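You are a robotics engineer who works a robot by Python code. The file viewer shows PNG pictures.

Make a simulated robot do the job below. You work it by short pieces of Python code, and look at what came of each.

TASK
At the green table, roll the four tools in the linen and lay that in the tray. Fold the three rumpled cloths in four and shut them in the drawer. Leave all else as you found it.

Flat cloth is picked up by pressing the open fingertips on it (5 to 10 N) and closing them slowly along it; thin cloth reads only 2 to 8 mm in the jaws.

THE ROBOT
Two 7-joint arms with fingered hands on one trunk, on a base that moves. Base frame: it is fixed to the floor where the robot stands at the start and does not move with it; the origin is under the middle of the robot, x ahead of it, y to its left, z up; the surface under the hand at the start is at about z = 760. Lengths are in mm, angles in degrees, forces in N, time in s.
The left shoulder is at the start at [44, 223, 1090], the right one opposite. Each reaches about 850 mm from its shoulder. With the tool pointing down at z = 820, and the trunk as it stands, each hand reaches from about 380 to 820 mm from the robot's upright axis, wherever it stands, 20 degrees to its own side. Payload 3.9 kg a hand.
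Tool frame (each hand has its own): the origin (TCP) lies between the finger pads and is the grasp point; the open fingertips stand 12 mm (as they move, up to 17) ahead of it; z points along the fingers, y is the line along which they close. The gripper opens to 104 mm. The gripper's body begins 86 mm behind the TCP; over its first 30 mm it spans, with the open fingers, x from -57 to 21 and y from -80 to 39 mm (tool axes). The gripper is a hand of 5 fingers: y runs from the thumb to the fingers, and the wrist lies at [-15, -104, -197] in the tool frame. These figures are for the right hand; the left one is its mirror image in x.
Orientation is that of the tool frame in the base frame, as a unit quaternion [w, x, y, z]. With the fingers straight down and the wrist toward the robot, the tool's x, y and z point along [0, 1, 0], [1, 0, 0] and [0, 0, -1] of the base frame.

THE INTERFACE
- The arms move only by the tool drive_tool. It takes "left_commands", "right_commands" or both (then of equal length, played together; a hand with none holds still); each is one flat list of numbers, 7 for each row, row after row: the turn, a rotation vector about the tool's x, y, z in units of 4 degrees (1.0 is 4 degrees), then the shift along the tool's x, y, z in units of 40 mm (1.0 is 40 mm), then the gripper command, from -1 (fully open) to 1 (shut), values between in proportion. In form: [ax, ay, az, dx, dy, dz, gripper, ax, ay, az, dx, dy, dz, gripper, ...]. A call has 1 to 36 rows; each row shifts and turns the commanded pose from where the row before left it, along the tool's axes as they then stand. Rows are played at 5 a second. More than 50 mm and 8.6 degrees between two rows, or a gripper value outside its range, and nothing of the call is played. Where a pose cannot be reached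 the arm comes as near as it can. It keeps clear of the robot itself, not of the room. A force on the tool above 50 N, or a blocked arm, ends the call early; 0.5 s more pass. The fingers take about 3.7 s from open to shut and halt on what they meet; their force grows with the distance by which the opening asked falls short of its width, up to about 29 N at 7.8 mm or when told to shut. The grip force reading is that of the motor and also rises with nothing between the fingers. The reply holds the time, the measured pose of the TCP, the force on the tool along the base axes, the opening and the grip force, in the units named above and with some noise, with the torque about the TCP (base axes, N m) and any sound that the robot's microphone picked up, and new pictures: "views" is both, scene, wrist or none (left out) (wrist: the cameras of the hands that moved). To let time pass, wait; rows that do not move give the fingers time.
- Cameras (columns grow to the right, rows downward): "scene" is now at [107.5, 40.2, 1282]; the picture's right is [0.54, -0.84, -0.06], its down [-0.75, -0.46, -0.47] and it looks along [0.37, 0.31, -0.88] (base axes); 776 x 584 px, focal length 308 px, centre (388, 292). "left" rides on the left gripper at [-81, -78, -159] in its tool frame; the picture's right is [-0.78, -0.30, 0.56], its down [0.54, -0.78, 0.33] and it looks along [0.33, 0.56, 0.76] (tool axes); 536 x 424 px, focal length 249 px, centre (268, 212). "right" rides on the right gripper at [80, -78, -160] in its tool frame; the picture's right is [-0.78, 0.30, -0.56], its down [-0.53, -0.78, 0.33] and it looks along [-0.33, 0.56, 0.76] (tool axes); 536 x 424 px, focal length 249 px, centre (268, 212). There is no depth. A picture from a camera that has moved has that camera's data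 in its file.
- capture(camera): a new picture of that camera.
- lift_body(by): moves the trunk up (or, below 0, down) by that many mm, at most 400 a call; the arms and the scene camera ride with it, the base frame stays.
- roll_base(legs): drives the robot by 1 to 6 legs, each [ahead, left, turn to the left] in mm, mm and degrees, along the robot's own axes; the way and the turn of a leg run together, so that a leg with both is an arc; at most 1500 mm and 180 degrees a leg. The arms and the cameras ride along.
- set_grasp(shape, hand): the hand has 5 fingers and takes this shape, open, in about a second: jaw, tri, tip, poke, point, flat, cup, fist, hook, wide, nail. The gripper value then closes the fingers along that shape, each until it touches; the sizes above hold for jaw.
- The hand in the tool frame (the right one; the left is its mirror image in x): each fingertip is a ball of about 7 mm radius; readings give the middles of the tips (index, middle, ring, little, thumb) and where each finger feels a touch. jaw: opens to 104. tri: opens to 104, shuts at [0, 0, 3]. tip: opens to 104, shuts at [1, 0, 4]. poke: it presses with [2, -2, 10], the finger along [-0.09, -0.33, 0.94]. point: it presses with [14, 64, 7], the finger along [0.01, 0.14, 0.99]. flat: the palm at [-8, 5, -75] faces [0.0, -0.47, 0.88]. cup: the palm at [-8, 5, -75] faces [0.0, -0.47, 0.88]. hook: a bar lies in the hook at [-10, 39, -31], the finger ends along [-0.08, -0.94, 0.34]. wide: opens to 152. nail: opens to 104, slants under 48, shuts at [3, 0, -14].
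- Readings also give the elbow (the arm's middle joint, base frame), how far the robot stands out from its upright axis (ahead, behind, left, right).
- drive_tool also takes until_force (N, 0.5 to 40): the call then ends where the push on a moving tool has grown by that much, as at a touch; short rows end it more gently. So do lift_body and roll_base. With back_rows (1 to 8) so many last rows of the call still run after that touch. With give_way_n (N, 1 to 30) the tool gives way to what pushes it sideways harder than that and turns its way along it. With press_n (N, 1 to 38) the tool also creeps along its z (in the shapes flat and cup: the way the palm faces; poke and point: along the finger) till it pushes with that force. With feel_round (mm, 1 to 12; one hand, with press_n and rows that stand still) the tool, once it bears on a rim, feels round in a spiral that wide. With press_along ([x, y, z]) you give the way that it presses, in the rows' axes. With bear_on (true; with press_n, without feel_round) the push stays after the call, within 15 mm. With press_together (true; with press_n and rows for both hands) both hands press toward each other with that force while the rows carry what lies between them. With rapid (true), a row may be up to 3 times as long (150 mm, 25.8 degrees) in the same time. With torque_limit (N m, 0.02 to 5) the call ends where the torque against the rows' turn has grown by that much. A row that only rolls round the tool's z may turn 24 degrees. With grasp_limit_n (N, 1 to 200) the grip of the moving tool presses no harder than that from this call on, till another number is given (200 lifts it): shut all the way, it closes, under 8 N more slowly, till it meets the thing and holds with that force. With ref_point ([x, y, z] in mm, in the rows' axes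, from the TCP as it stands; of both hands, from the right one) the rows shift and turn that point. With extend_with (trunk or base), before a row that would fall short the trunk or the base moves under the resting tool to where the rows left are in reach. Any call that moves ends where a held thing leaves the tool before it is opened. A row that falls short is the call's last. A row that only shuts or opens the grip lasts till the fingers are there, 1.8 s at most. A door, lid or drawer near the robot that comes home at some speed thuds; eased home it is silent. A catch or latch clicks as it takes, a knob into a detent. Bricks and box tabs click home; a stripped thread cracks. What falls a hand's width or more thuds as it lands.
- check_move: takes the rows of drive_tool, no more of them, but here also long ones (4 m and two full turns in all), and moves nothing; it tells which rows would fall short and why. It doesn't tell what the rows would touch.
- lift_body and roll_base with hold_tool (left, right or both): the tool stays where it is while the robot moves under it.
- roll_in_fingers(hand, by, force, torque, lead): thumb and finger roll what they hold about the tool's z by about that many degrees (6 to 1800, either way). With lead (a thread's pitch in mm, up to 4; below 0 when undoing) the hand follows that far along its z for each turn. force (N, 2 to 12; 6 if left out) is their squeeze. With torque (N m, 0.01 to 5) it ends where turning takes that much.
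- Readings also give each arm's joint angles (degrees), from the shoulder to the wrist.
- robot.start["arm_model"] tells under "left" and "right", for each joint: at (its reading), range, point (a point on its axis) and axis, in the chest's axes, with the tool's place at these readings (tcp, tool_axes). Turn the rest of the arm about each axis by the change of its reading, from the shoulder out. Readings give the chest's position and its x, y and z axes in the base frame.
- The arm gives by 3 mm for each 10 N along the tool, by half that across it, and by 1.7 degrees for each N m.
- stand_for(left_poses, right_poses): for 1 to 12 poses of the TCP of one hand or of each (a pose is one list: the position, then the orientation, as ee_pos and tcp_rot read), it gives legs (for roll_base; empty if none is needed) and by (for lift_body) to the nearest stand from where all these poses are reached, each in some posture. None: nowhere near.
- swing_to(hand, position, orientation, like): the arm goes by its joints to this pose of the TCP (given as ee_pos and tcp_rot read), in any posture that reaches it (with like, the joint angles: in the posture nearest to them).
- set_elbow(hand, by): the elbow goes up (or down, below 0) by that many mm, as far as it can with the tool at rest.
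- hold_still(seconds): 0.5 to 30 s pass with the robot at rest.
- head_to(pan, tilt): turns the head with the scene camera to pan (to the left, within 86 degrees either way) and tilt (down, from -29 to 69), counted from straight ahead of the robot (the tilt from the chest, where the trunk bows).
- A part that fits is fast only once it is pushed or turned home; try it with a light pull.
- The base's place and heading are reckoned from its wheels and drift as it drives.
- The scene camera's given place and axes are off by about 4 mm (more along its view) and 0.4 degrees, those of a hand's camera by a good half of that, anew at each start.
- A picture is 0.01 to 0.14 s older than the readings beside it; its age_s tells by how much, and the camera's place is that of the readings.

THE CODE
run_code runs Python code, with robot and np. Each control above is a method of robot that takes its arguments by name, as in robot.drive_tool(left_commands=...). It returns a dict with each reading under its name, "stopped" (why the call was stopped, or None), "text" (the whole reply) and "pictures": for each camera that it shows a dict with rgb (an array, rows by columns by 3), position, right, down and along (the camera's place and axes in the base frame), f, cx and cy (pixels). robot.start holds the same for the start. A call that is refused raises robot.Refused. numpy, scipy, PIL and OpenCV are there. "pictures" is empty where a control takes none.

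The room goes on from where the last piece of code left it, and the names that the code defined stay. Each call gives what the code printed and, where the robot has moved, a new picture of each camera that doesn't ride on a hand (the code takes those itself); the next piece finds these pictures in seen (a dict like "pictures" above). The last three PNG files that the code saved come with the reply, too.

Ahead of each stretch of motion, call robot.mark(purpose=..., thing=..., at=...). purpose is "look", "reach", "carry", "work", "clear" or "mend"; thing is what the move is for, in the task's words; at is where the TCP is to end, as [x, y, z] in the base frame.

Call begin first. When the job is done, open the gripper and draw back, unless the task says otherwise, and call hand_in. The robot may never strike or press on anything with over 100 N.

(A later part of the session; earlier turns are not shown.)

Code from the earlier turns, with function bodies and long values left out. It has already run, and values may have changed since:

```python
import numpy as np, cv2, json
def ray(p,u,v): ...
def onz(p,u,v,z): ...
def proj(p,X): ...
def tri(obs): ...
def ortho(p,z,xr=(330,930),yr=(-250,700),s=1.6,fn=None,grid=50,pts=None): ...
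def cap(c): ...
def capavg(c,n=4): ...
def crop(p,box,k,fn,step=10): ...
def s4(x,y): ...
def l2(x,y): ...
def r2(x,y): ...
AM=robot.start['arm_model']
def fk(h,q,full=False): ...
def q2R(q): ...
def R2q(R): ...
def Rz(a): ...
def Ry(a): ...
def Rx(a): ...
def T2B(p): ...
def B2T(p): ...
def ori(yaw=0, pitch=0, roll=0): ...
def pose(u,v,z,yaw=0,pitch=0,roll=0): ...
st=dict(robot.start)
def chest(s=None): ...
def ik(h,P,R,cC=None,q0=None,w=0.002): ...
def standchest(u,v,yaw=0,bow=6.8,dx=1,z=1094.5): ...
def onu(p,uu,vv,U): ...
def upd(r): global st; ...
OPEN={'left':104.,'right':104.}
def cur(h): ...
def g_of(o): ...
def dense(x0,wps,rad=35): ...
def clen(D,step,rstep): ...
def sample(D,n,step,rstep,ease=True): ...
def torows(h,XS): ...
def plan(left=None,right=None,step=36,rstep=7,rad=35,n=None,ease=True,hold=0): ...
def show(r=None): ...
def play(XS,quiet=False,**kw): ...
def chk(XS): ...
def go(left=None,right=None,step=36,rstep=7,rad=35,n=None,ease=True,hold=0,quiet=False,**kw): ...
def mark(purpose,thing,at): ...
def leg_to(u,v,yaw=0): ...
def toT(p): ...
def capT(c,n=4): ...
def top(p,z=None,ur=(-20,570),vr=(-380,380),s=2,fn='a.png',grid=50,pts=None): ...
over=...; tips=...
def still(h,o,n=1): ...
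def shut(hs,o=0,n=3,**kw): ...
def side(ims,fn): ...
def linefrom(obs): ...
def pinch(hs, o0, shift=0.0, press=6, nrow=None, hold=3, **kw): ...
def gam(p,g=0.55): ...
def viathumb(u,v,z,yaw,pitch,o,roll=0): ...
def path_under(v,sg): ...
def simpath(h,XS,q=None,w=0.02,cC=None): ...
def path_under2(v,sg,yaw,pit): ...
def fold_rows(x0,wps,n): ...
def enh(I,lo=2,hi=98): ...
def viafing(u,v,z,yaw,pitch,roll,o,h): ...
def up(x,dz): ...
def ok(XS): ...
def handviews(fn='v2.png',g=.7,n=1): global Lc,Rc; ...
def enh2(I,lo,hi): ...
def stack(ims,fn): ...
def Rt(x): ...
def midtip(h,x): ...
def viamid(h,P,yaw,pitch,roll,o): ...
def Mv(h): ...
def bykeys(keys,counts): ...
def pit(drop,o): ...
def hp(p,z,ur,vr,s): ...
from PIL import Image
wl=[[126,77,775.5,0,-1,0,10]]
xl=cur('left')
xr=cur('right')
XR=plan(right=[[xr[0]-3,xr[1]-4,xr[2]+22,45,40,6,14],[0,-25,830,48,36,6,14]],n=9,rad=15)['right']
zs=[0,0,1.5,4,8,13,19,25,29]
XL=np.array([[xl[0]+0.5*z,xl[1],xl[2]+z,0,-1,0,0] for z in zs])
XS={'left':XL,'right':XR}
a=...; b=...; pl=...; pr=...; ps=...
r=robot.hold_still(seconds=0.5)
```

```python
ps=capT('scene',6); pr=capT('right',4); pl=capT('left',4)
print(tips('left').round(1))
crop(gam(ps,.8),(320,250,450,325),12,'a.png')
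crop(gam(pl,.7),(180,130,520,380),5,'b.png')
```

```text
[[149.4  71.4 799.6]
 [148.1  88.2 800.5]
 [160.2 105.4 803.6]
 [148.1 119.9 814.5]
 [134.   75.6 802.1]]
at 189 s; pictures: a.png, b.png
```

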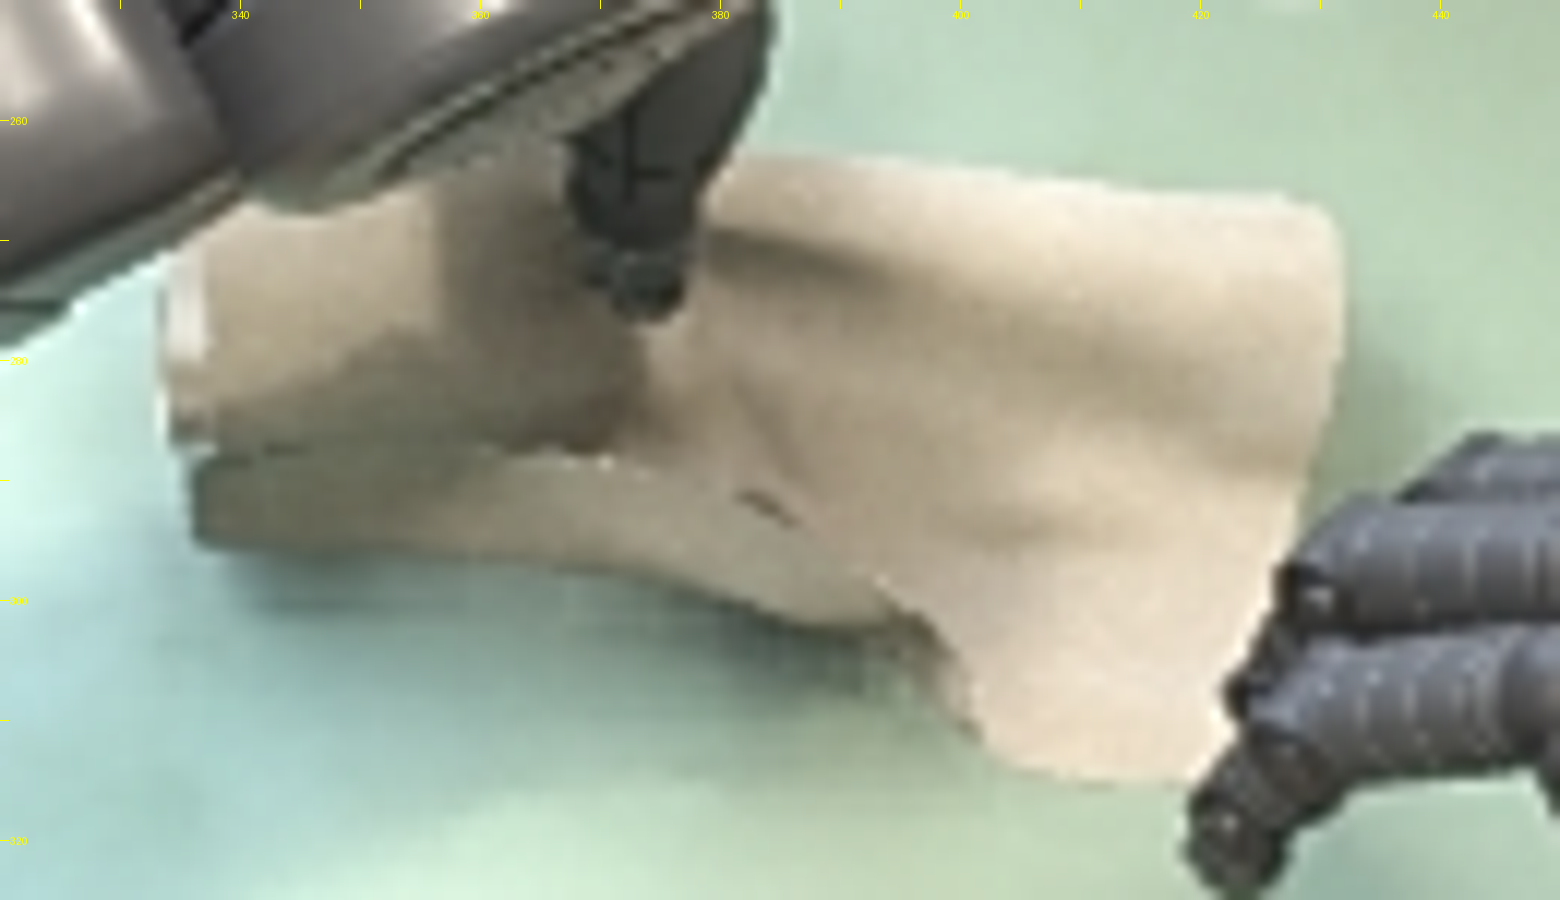

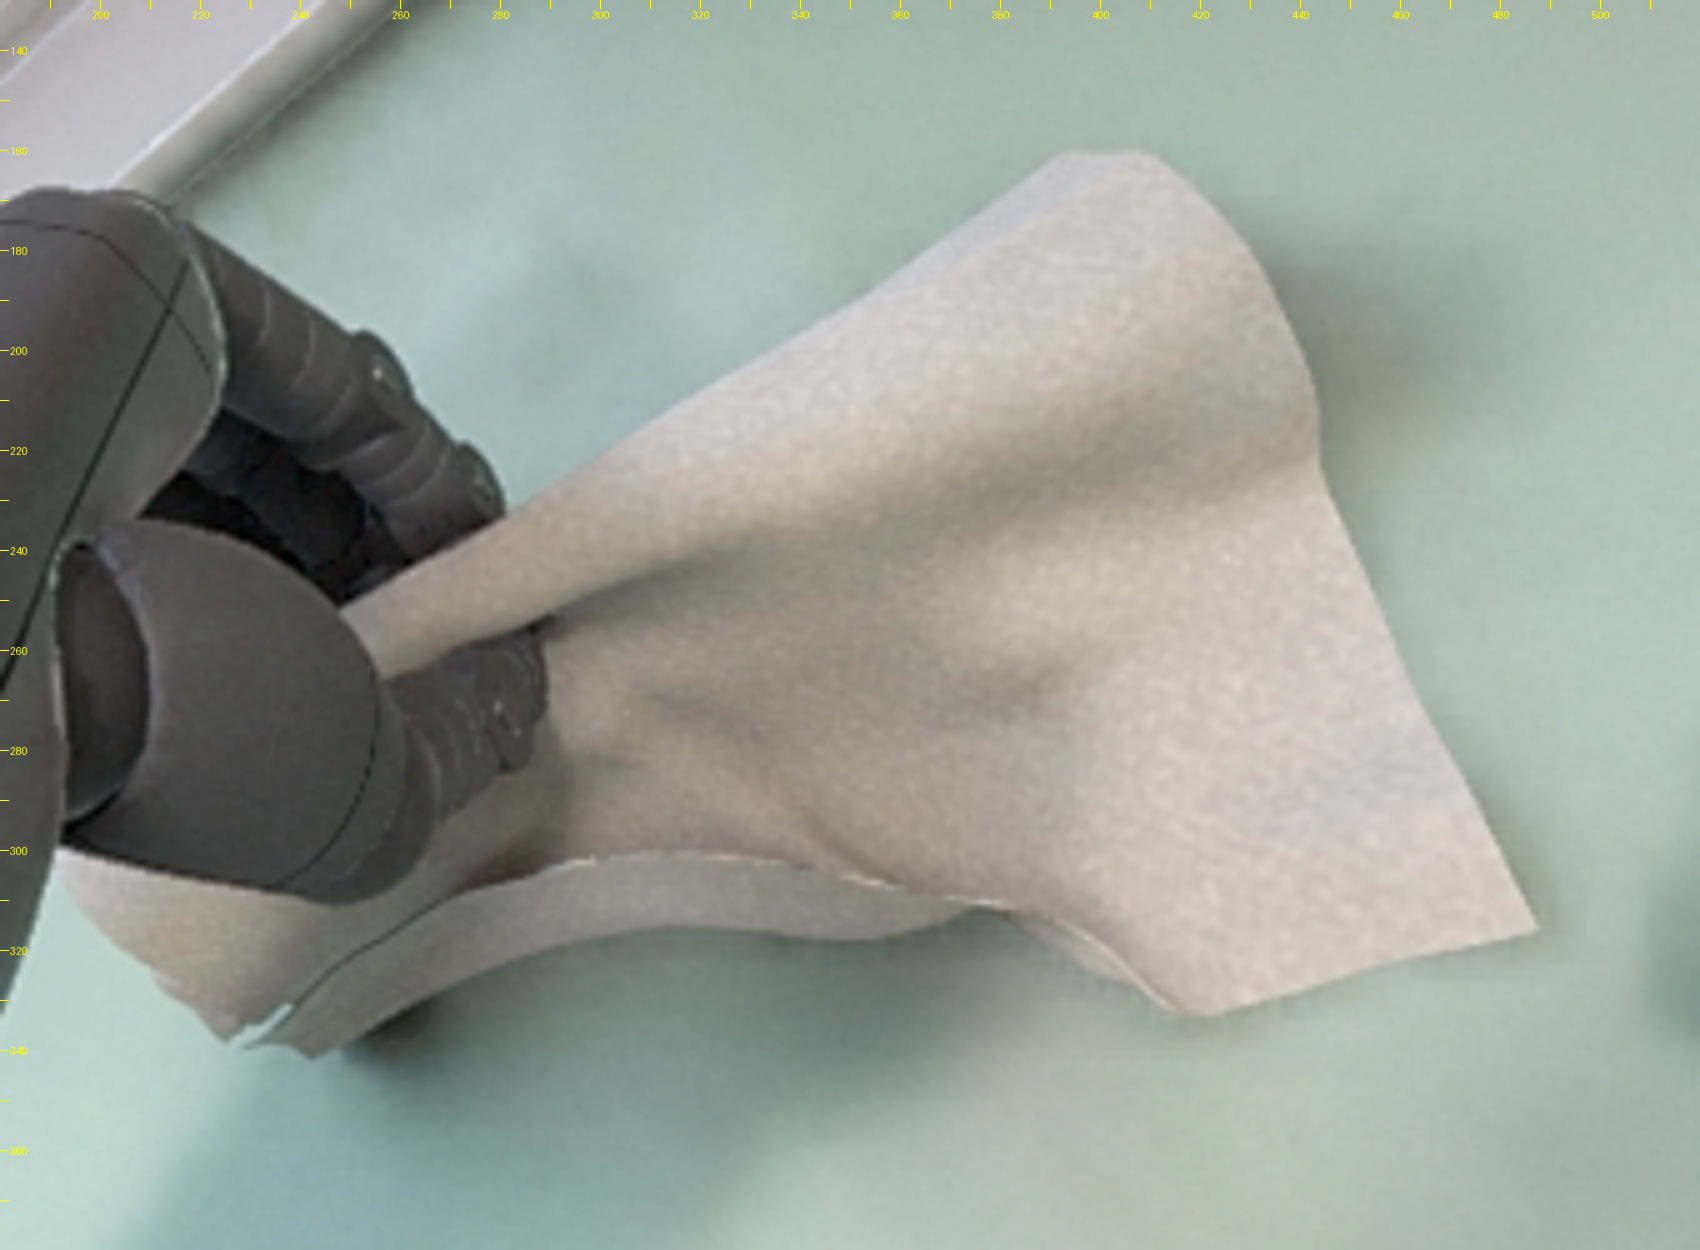

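```python
for name,obs in dict(rtop=[(ps,430,266.8),(pl,406,160.5)],lcrease=[(ps,336.3,295.3),(pl,243,341.5),(pr,214,201.5)],kink=[(ps,402,312),(pl,416,332.5)],rmid=[(ps,429.5,289),(pl,444,222)],hemtop=[(ps,370.5,288.3),(pl,296,302)]).items():
    X,e=tri(obs); print(name,X.round(1),e)
print(onz(pl,487.5,316,761).round(1))
for P in [(325,6,778),(430,6,778),(325,322,778),(430,322,778)]: print(proj(ps,np.array(P,float)).round(1))
top(ps,778,(290,470),(-30,360),4,'a.png',grid=20)
```

```text
rtop [152.2 -37.7 800. ] [array([-0.3,  0.1]), array([ 0.8, -0.8])]
lcrease [103.6 153.5 764.8] [array([0.5, 0.7]), array([-1.5, -1.2]), array([-0.2, -0.3])]
kink [ 62.5  18.6 768.3] [array([0.9, 0.2]), array([-3.1,  0.4])]
rmid [112.  -35.5 777.8] [array([-0.6,  0.1]), array([ 1.9, -1. ])]
hemtop [109.   82.2 782.5] [array([0.6, 0.6]), array([-2.1, -0.6])]
[ 57.1 -22.3 761. ]
[405.3 218.1]
[404.1 191. ]
[275.8 218.1]
[284.2 191. ]
at 189 s; pictures: a.png
```

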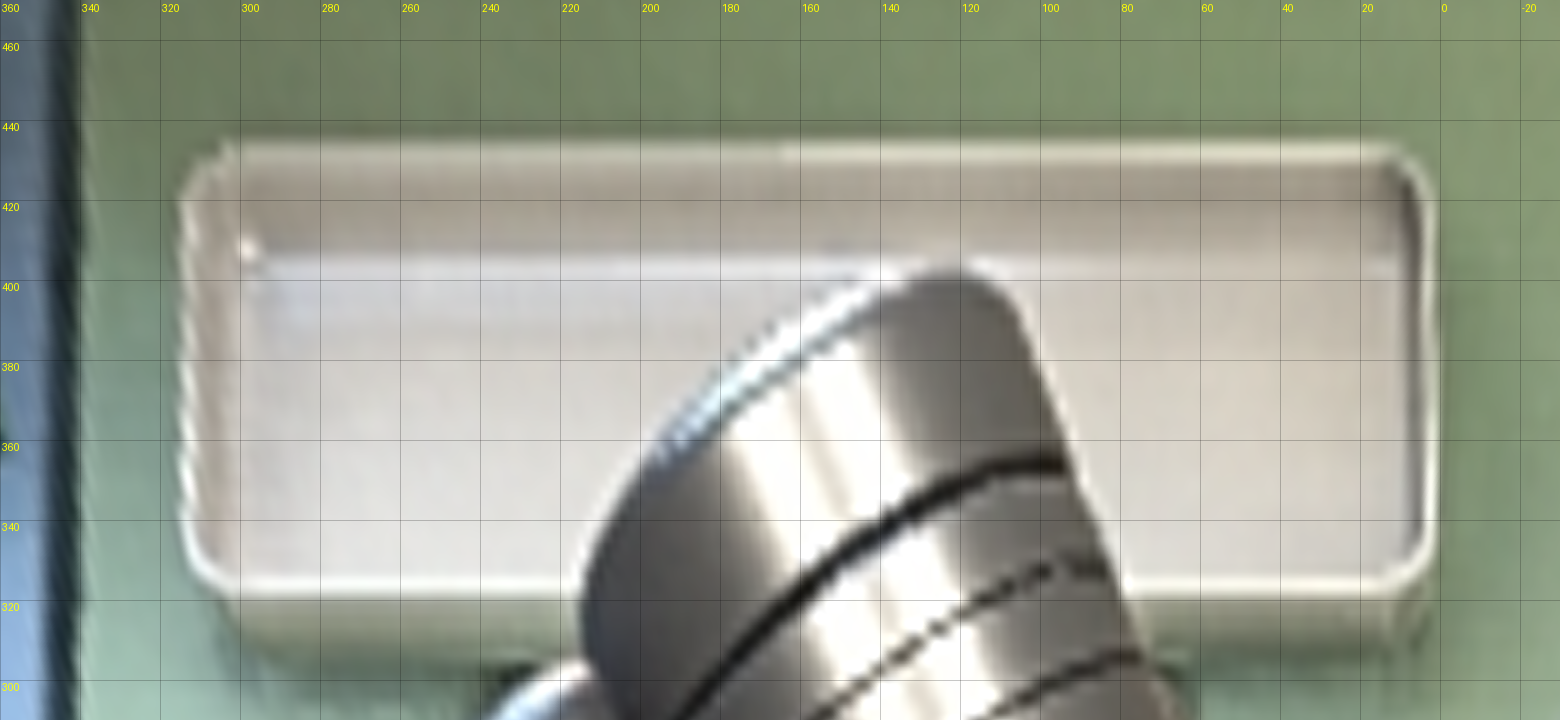

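```python
wl=[[150,80,838,0,0,-11,0]]
XS=plan(left=wl,step=9,rstep=3)
if ok(XS):
    mark('carry','linen with the four tools',wl[0][:3])
    r=play(XS,grasp_limit_n=12)
    print(r.get('left_touch'),r['left_moment'])
    ps=capT('scene',6); pr=capT('right',4); pl=capT('left',3)
    a=crop(gam(ps,.8),(320,230,450,325),7,'a.png'); b=crop(gam(pr,.7),(170,90,320,300),5,'a.png')
    side([a,b],'a.png')
    crop(gam(pl,.7),(180,130,520,380),4,'b.png')
```

```text
L [150.2  79.7 838.6   0.   -0.  -11. ] w 8.1 gf 12.0 F [-0.6, -0.1, -0.7] q [ 60  22 -54 106  30 -89  63]
R [  1.1 -25.1 828.9  47.3  36.4   6.4] w 12.7 gf 0.0 F [0.1, 0.3, -0.7] q [  27   60  -50  134 -152   20 -150]
t 191.0 stopped: None
  | left joints allow a turn about the tool's z of: [210.0, -120.0]
[[-7.2, 6.9, -3.0], None, None, None, None] [0.0, -0.09, 0.04]
at 193 s; pictures: scene, a.png, b.png
```

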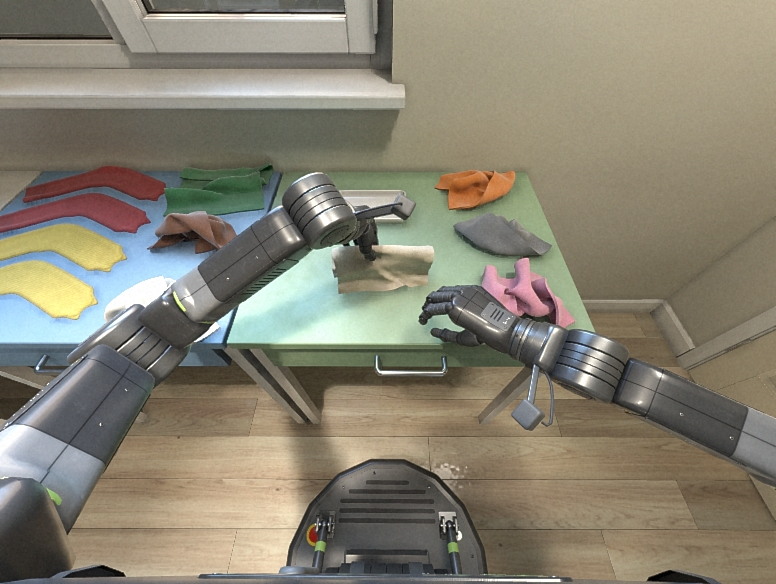

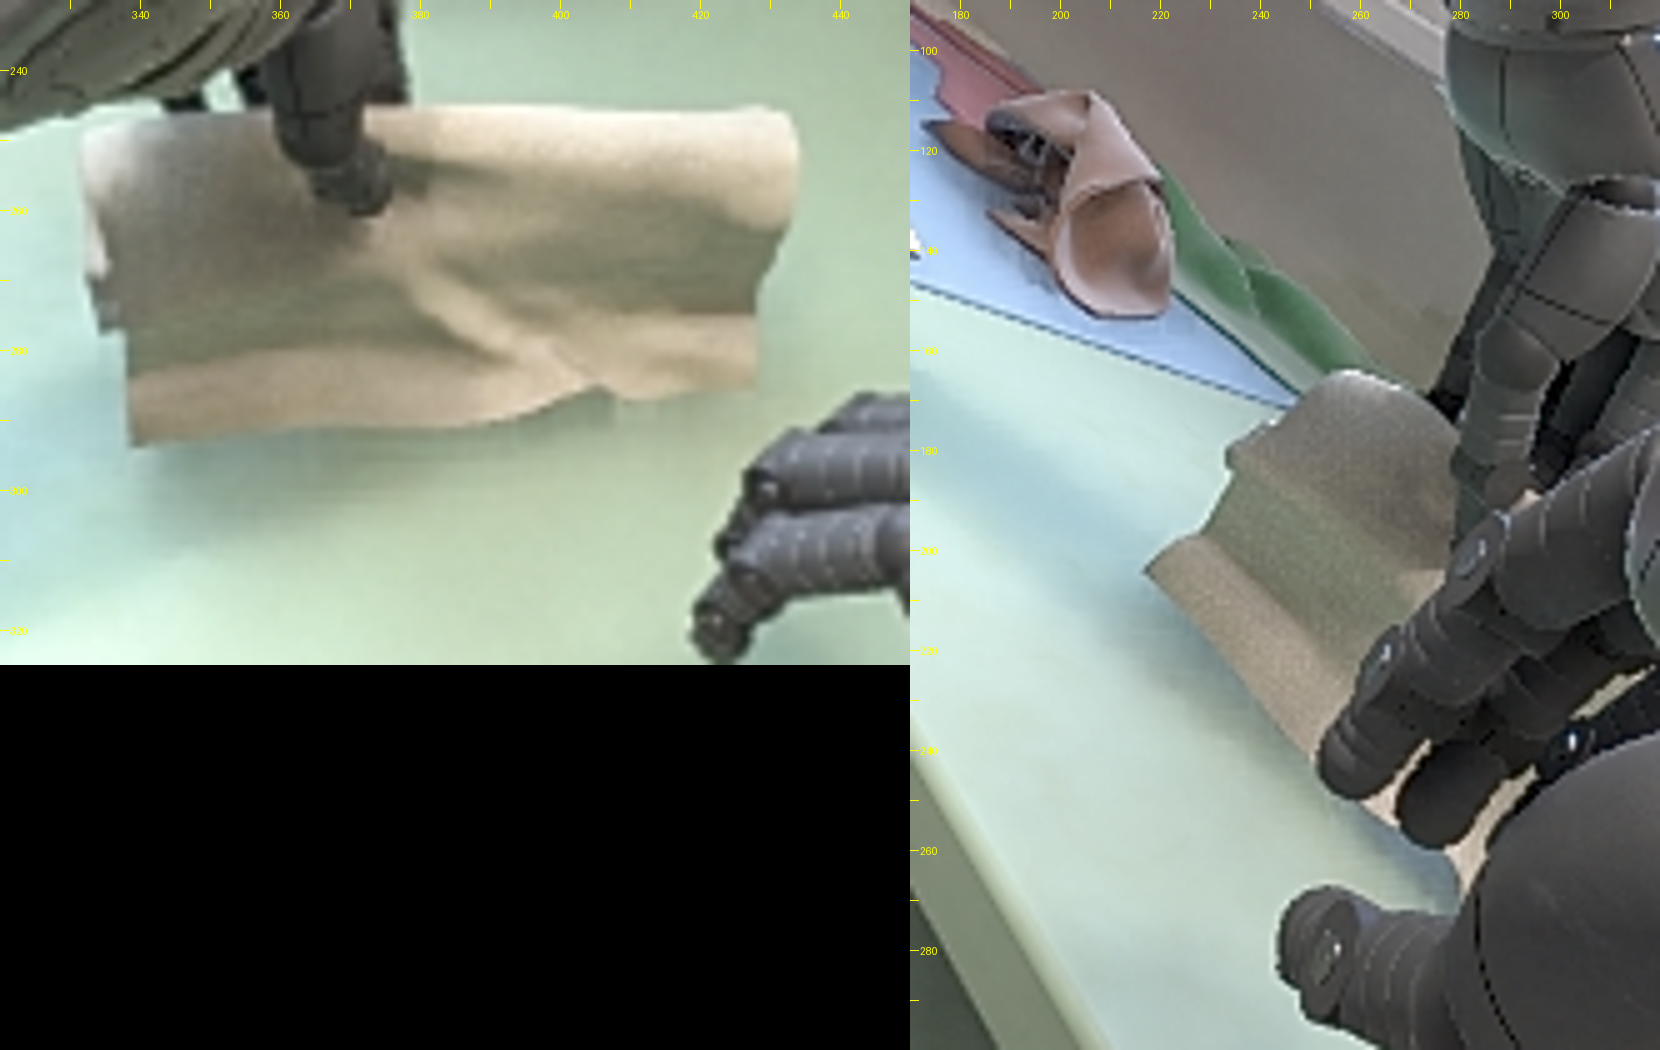

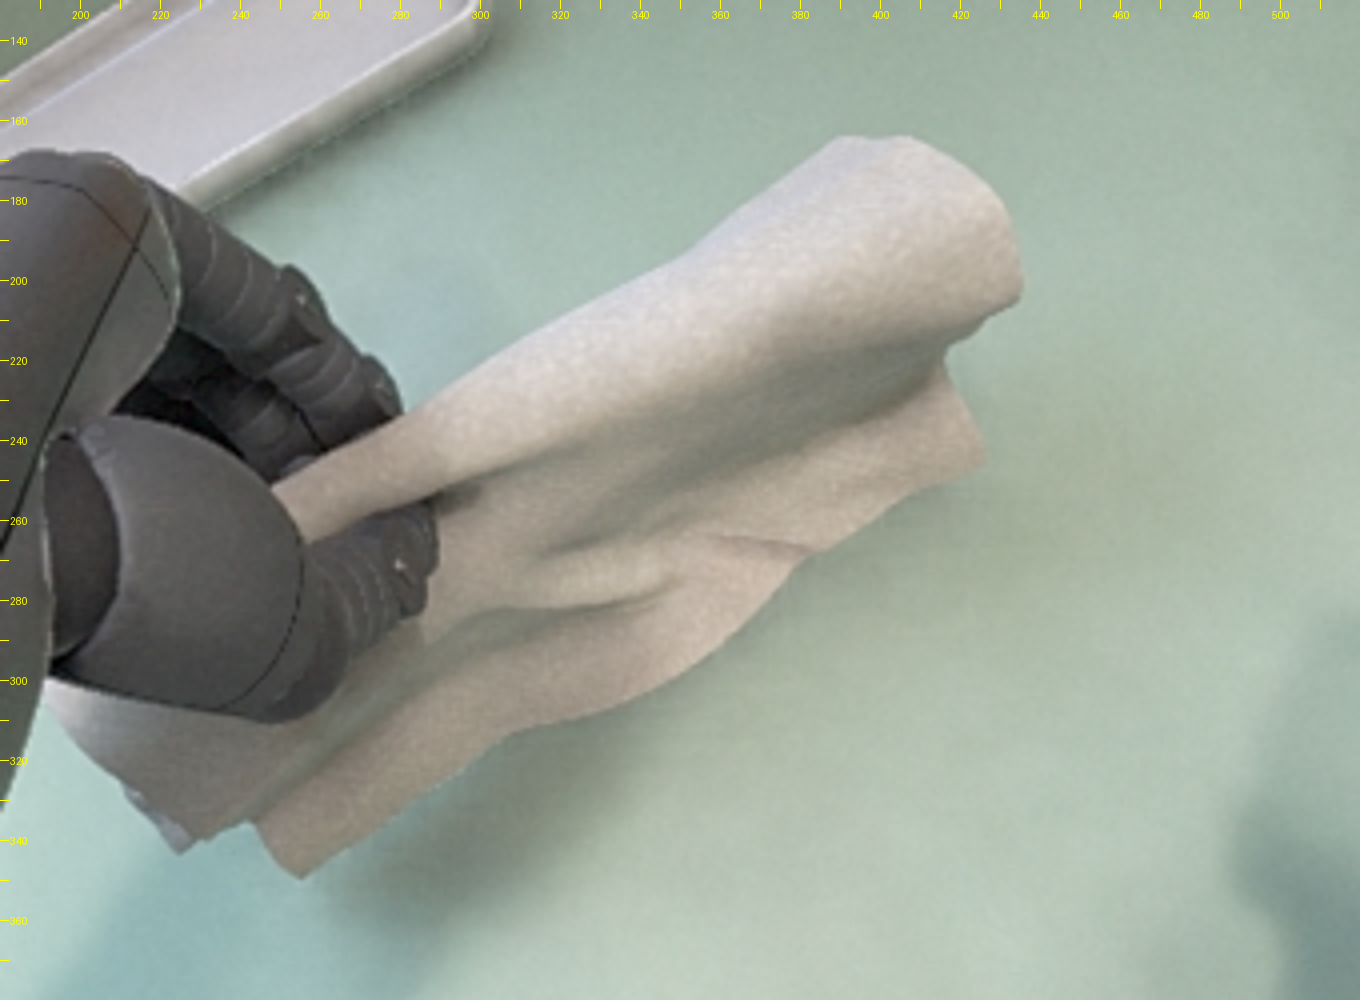

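```python
for name,obs in dict(lc=[(ps,338.7,293.5),(pl,255.5,349.5),(pr,217,204)],rc=[(ps,427.8,285.5),(pl,426,245.5)],lsl=[(ps,334.5,277.3),(pl,225,343),(pr,233.3,182)],lcrease=[(ps,338,283),(pl,243,335),(pr,227.5,197)],rcrease=[(ps,428,275),(pl,416,222)],rtop=[(ps,429,245.7),(pl,402,164)],rbulge=[(ps,432.5,262.5),(pl,435,204)],kink=[(ps,405,285),(pl,382,268)]).items():
    X,e=tri(obs); print(name,X.round(1),e)
print(tips('left').round(1))
```

```text
lc [107.5 148.6 764.6] [array([0.7, 1. ]), array([-1.9, -1.1]), array([ 0.2, -0.4])]
rc [129.4 -35.4 766.3] [array([-0.1,  0. ]), array([ 0.2, -0.1])]
lsl [116.2 153.  806.7] [array([0.3, 1.4]), array([-0.6, -2.9]), array([ 0.2, -1.1])]
lcrease [121.4 149.9 780.1] [array([0.4, 1.6]), array([-1.8, -1.7]), array([ 0.8, -0.5])]
rcrease [147.5 -36.4 779.4] [array([ 0.2, -0.1]), array([-0.4,  0.5])]
rtop [165.5 -32.3 848.9] [array([ 0.2, -0.2]), array([-0.3,  0.7])]
rbulge [136.2 -38.2 832.4] [array([-0.,  0.]), array([ 0.1, -0.1])]
kink [124.9  10.2 774.8] [array([ 1.3, -0.2]), array([-2.8,  1.6])]
[[160.4  72.7 837.1]
 [156.8  89.8 834. ]
 [170.5 107.6 834.2]
 [158.3 123.9 842. ]
 [144.3  78.1 837.9]]
at 193 s; pictures: none, as the robot has not moved
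```

```python
path=[[330,170,872,-6,5,-11,0],[400,178,872,-6,15,-11,0],[468,180,862,-6,25,-11,0],[468,180,838,-6,25,-11,0],[420,180,830,-6,20,-11,0],[372,180,800,-6,10,-11,0]]
for b in [(-283,-90),(-283,-40),(-300,-60),(-320,-60),(-283,48)]:
    print(b,[ (list(q),e) for q,e in simpath('left',path,cC=standchest(*b))][2:4])
print(AM['left']['range'],AM['right']['range'])
ps=capT('scene',8)
top(gam(ps,.8),770,(0,560),(-370,-50),3,'a.png',grid=50)
crop(gam(ps,.8),(425,160,595,340),7,'b.png')
```

```text
(-283, -90) [([np.int64(63), np.int64(32), np.int64(-37), np.int64(61), np.int64(55), np.int64(-39), np.int64(4)], np.float64(0.0)), ([np.int64(61), np.int64(31), np.int64(-37), np.int64(59), np.int64(56), np.int64(-36), np.int64(2)], np.float64(0.0))]
(-283, -40) [([np.int64(64), np.int64(29), np.int64(-41), np.int64(64), np.int64(47), np.int64(-39), np.int64(15)], np.float64(0.0)), ([np.int64(62), np.int64(28), np.int64(-42), np.int64(62), np.int64(47), np.int64(-36), np.int64(14)], np.float64(0.0))]
(-300, -60) [([np.int64(66), np.int64(27), np.int64(-39), np.int64(56), np.int64(52), np.int64(-37), np.int64(6)], np.float64(0.0)), ([np.int64(64), np.int64(26), np.int64(-40), np.int64(54), np.int64(53), np.int64(-34), np.int64(4)], np.float64(0.0))]
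(-320, -60) [([np.int64(69), np.int64(23), np.int64(-38), np.int64(47), np.int64(56), np.int64(-36), np.int64(-2)], np.float64(0.0)), ([np.int64(68), np.int64(22), np.int64(-38), np.int64(44), np.int64(58), np.int64(-33), np.int64(-5)], np.float64(0.0))]
(-283, 48) [([np.int64(66), np.int64(22), np.int64(-47), np.int64(66), np.int64(34), np.int64(-41), np.int64(30)], np.float64(0.0)), ([np.int64(64), np.int64(21), np.int64(-48), np.int64(64), np.int64(33), np.int64(-38), np.int64(30)], np.float64(0.0))]
[[-66.0, 170.0], [-23.0, 147.0], [-147.0, 147.0], [2.0, 144.0], [-164.0, 164.0], [-115.0, 115.0], [-172.0, 172.0]] [[-66.0, 170.0], [-23.0, 147.0], [-147.0, 147.0], [2.0, 144.0], [-164.0, 164.0], [-115.0, 115.0], [-172.0, 172.0]]
at 193 s; pictures: a.png, b.png
```

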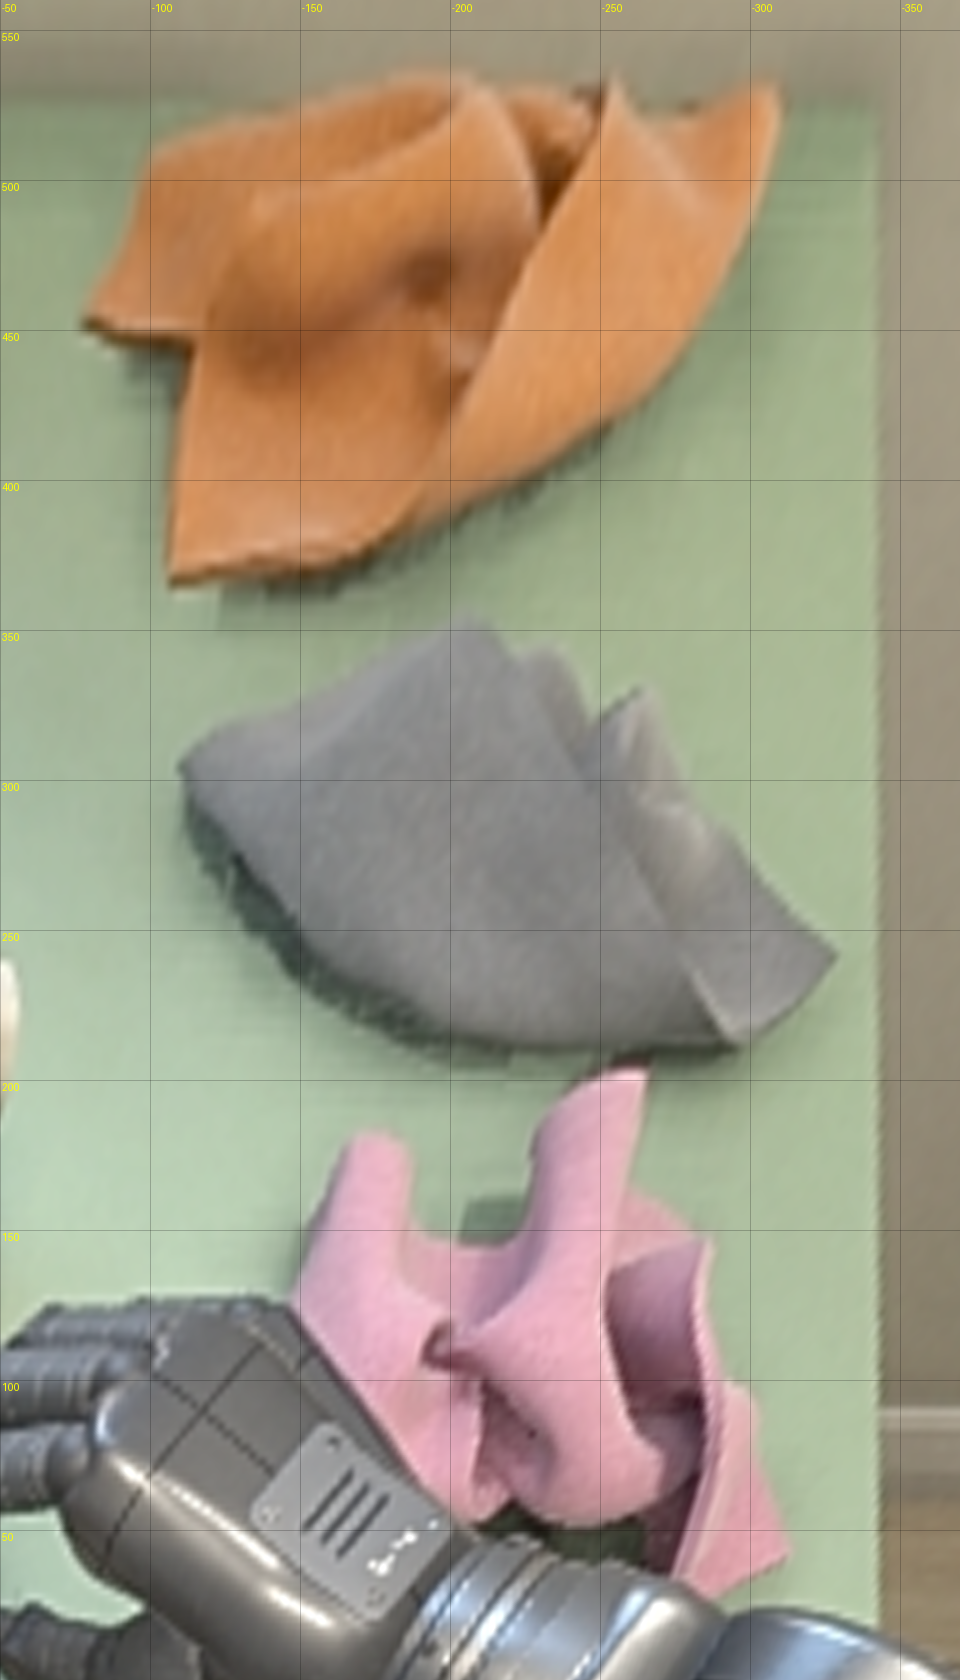

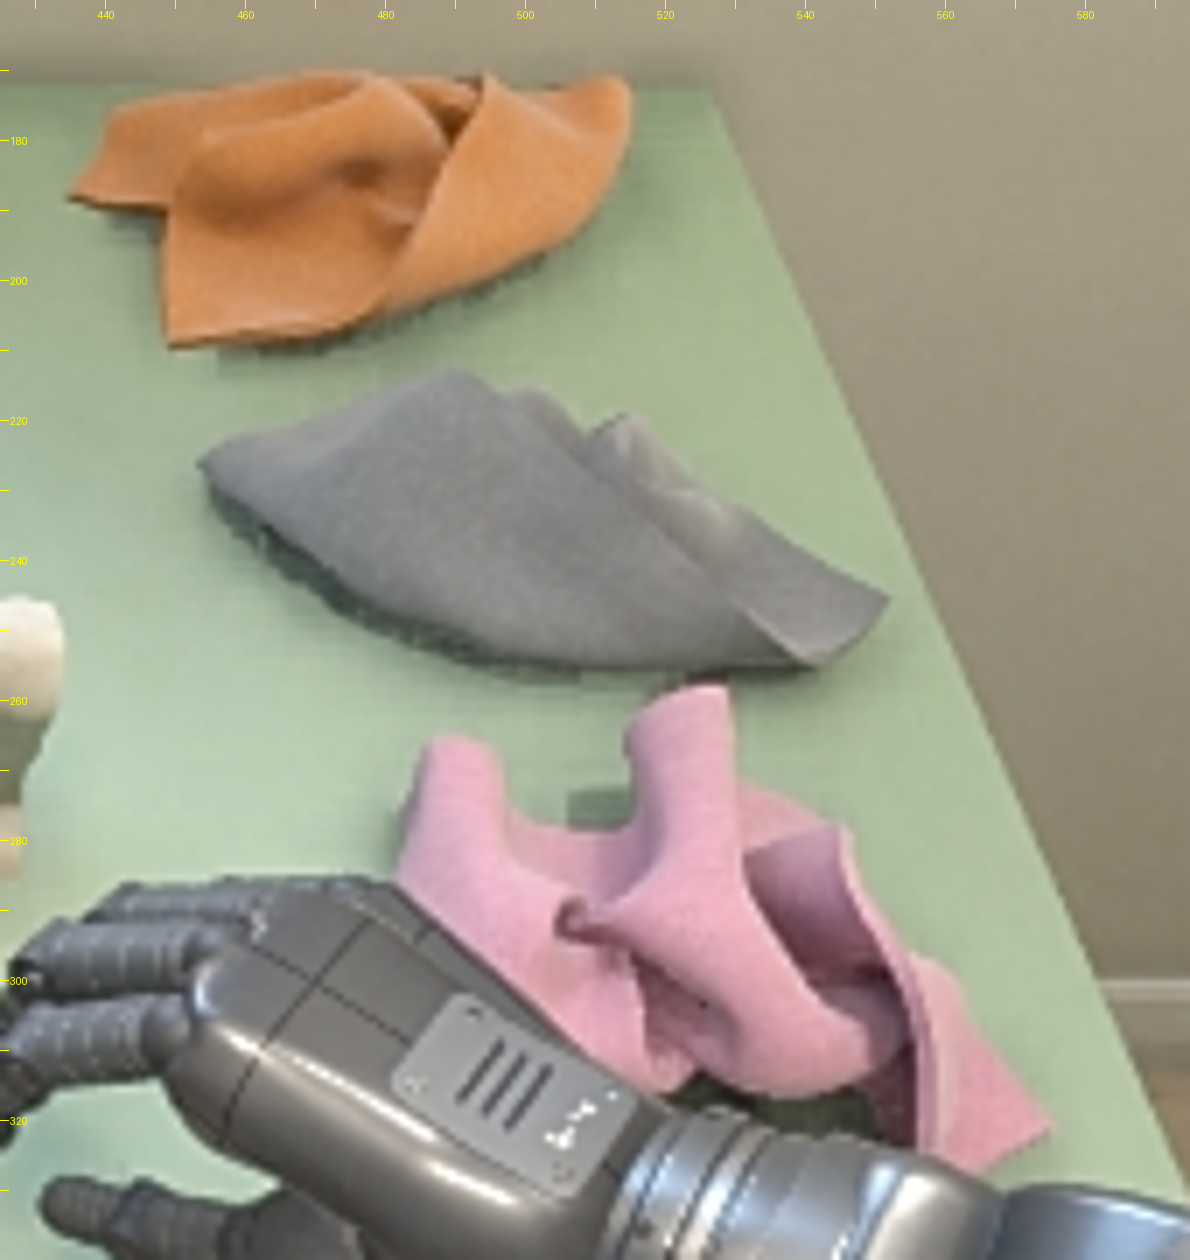

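```python
print('right wall',onz(ps,672,345,0).round(0),onz(ps,740,440,0).round(0))
wl=[[175,88,872,-1,1,-11,0],[300,170,874,-6,5,-11,0]]
wr=[[5,-30,900,50,36,6,14]]
XS=plan(left=wl,right=wr,step=22,rad=30)
print(len(XS['left']),simpath('right',XS['right'])[-1])
if ok(XS):
    mark('carry','linen with the four tools',wl[-1][:3])
    r=play(XS,grasp_limit_n=12)
    if not r.get('stopped'):
        r=robot.roll_base(legs=[leg_to(-295,-80,0)],hold_tool='left'); upd(r); show(r)
    ps=capT('scene',6); pl=capT('left',3)
    over(gam(pl,.7),[],'b.png',3,(100,40,536,424))
```

```text
right wall [  358. -1245.     0.] [  -38. -1295.     0.]
11 (array([  42,   66,  -52,  138, -135,   24, -152]), np.float64(0.0))
L [300.6 169.7 874.3  -6.3   5.  -10.9] w 8.1 gf 12.2 F [0.0, 0.1, -0.4] q [ 70  23 -47  74  44 -68  32]
R [  4.9 -29.9 900.2  50.4  35.7   5.5] w 12.7 gf 0.1 F [0.5, 0.4, -0.5] q [  43   66  -52  138 -135   24 -152]
t 195.9 stopped: None
  | left joints allow a turn about the tool's z of: [70.0, -90.0] | right joints allow a turn about the tool's z of: [20.0, -10.0]
L [299.9 178.9 873.4  -6.    4.9 -11. ] w 8.1 gf 11.8 F [-0.3, 0.1, -0.4] q [ 58  48 -39  97  55 -69  30]
R [  94.6 -150.1  899.9   50.5   35.7    5.6] w 12.7 gf 0.1 F [0.3, 0.2, -0.3] q [  43   66  -52  138 -135   24 -152]
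t 199.9 stopped: None
at 206 s; pictures: scene, b.png
```

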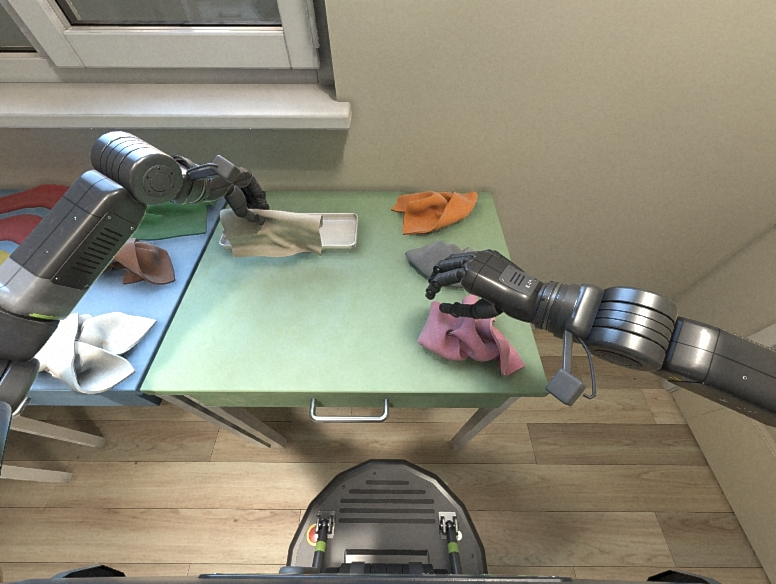

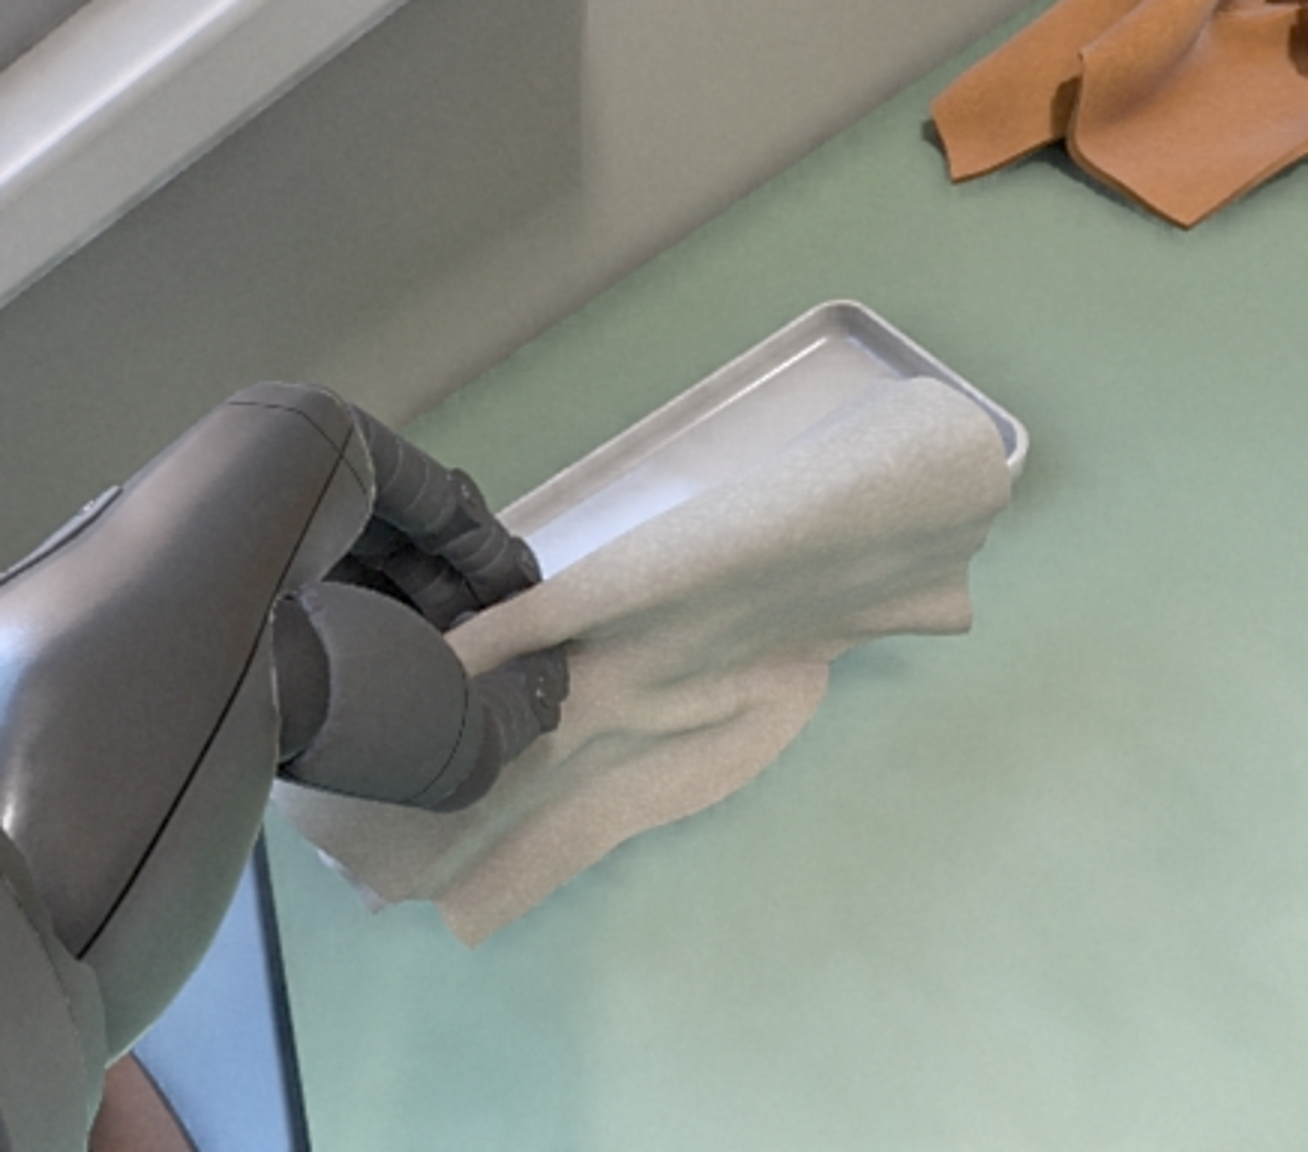

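```python
a=top(gam(pl,.8),778,(290,560),(-30,250),3,'a.png',grid=20)
b=top(gam(ps,.8),778,(290,560),(-30,360),3,'b.png',grid=20)
side([Image.open('a.png'),Image.open('b.png').crop((0,0,1170,810))],'a.png')
print(B2T(st['robot x, y, heading'][:2]+[0]))
for px in [(145,392),(545,395),(490,192)]: print(onz(ps,*px,760).round(1))
X,e=tri([(ps,233.5,256),(pl,100+473/3,40+947/3)]); print(X,e)
X,e=tri([(ps,321,253),(pl,100+970/3,40+632/3)]); print(X,e)
crop(gam(ps,.8),(200,170,380,280),8,'b.png')
```

```text
[-295.12228214  -73.36817145    0.        ]
[ -4.2 342.7 760. ]
[  -6.6 -339.3  760. ]
[ 540.4 -348.   760. ]
[258.59230526 243.96454996 812.98216201] [array([ 1.3, -0. ]), array([-2.1,  1.9])]
[270.5625806   70.75779821 806.85588719] [array([-0.8,  0.9]), array([ 0.4, -3. ])]
at 206 s; pictures: b.png
```

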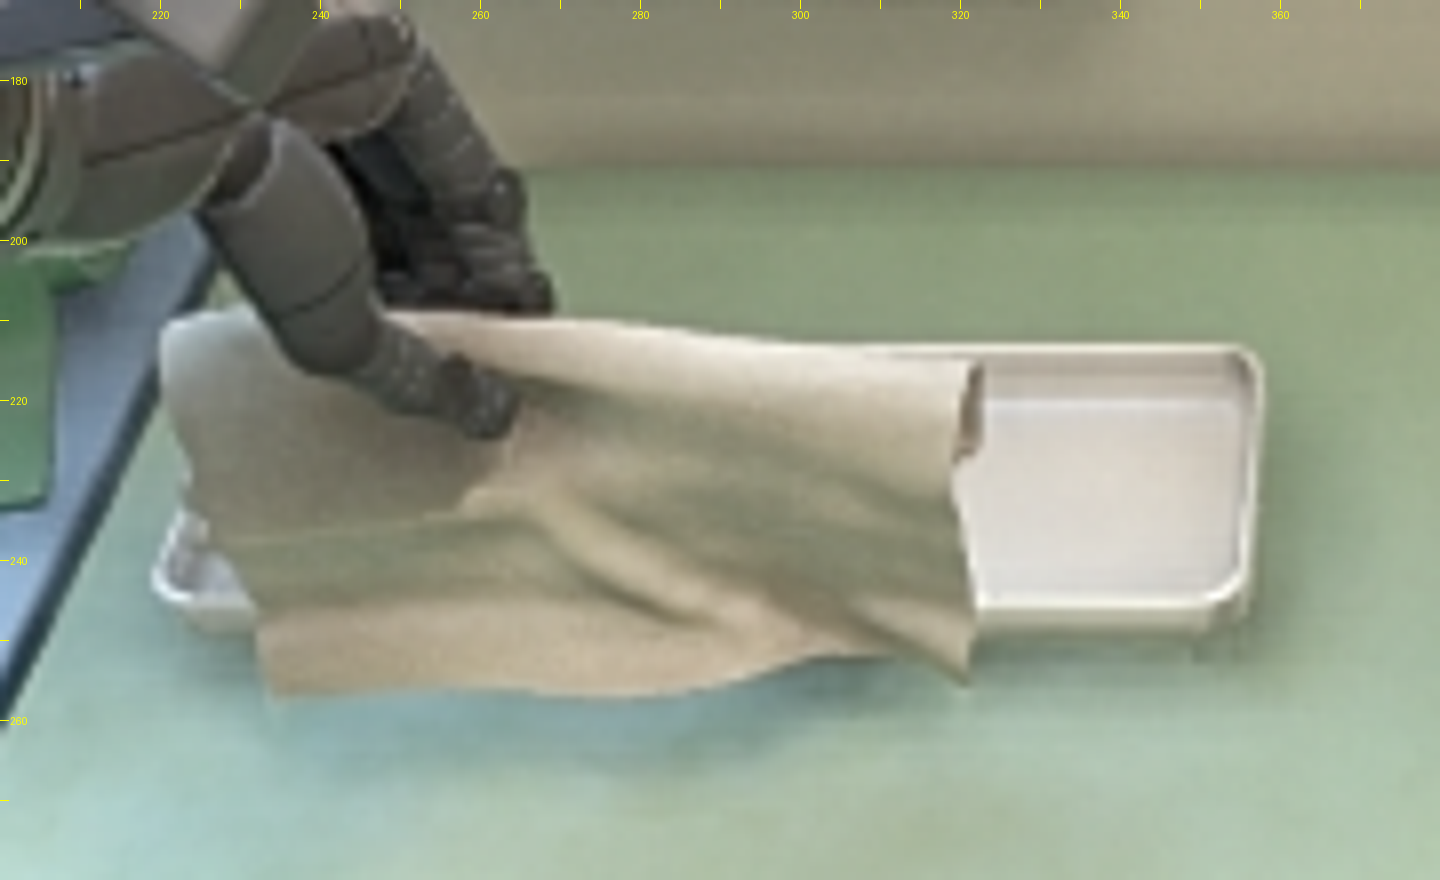

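```python
print([onz(ps,*px,778).round(0) for px in [(350,213.7),(345,245.5),(357.3,228),(219.5,241),(228,245.5)]])
print([onz(pl,100+x/3,40+y/3,778).round(0) for x,y in [(810,312),(505,510),(1025,435),(870,312)]])
wl=[[380,182,866,-6,16,-11,0],[466,183,857,-6,28,-11,0],[470,183,833,-6,28,-11,0]]
XS=plan(left=wl,step=22,rstep=5,rad=18)
print(len(XS['left']))
if ok(XS):
    mark('carry','linen with the four tools',wl[-1][:3])
    r=play(XS,grasp_limit_n=12)
    ps=capT('scene',3); pl=capT('left',2)
    a=over(gam(pl,.7),[],None,3,(150,100,500,424)); b=crop(gam(ps,.8),(220,160,370,260),6,'b.png')
    side([a,b],'b.png')
```

```text
[array([430.,  23., 778.]), array([322.,  26., 778.]), array([379.,   2., 778.]), array([335., 316., 778.]), array([321., 292., 778.])]
[array([425.,  19., 778.]), array([424., 179., 778.]), array([325.,   4., 778.]), array([408.,   3., 778.])]
11
L [469.8 182.5 833.6  -6.3  28.1 -10.7] w 8.1 gf 12.3 F [-0.2, -0.1, -0.3] q [ 62  30 -40  58  55 -31   2]
R [  94.1 -150.3  900.1   50.7   35.7    5.4] w 12.7 gf 0.0 F [0.2, 0.0, -0.6] q [  43   66  -52  138 -135   24 -152]
t 208.8 stopped: None
  | left joints allow a turn about the tool's z of: [0.0, -100.0]
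at 209 s; pictures: scene, b.png
```

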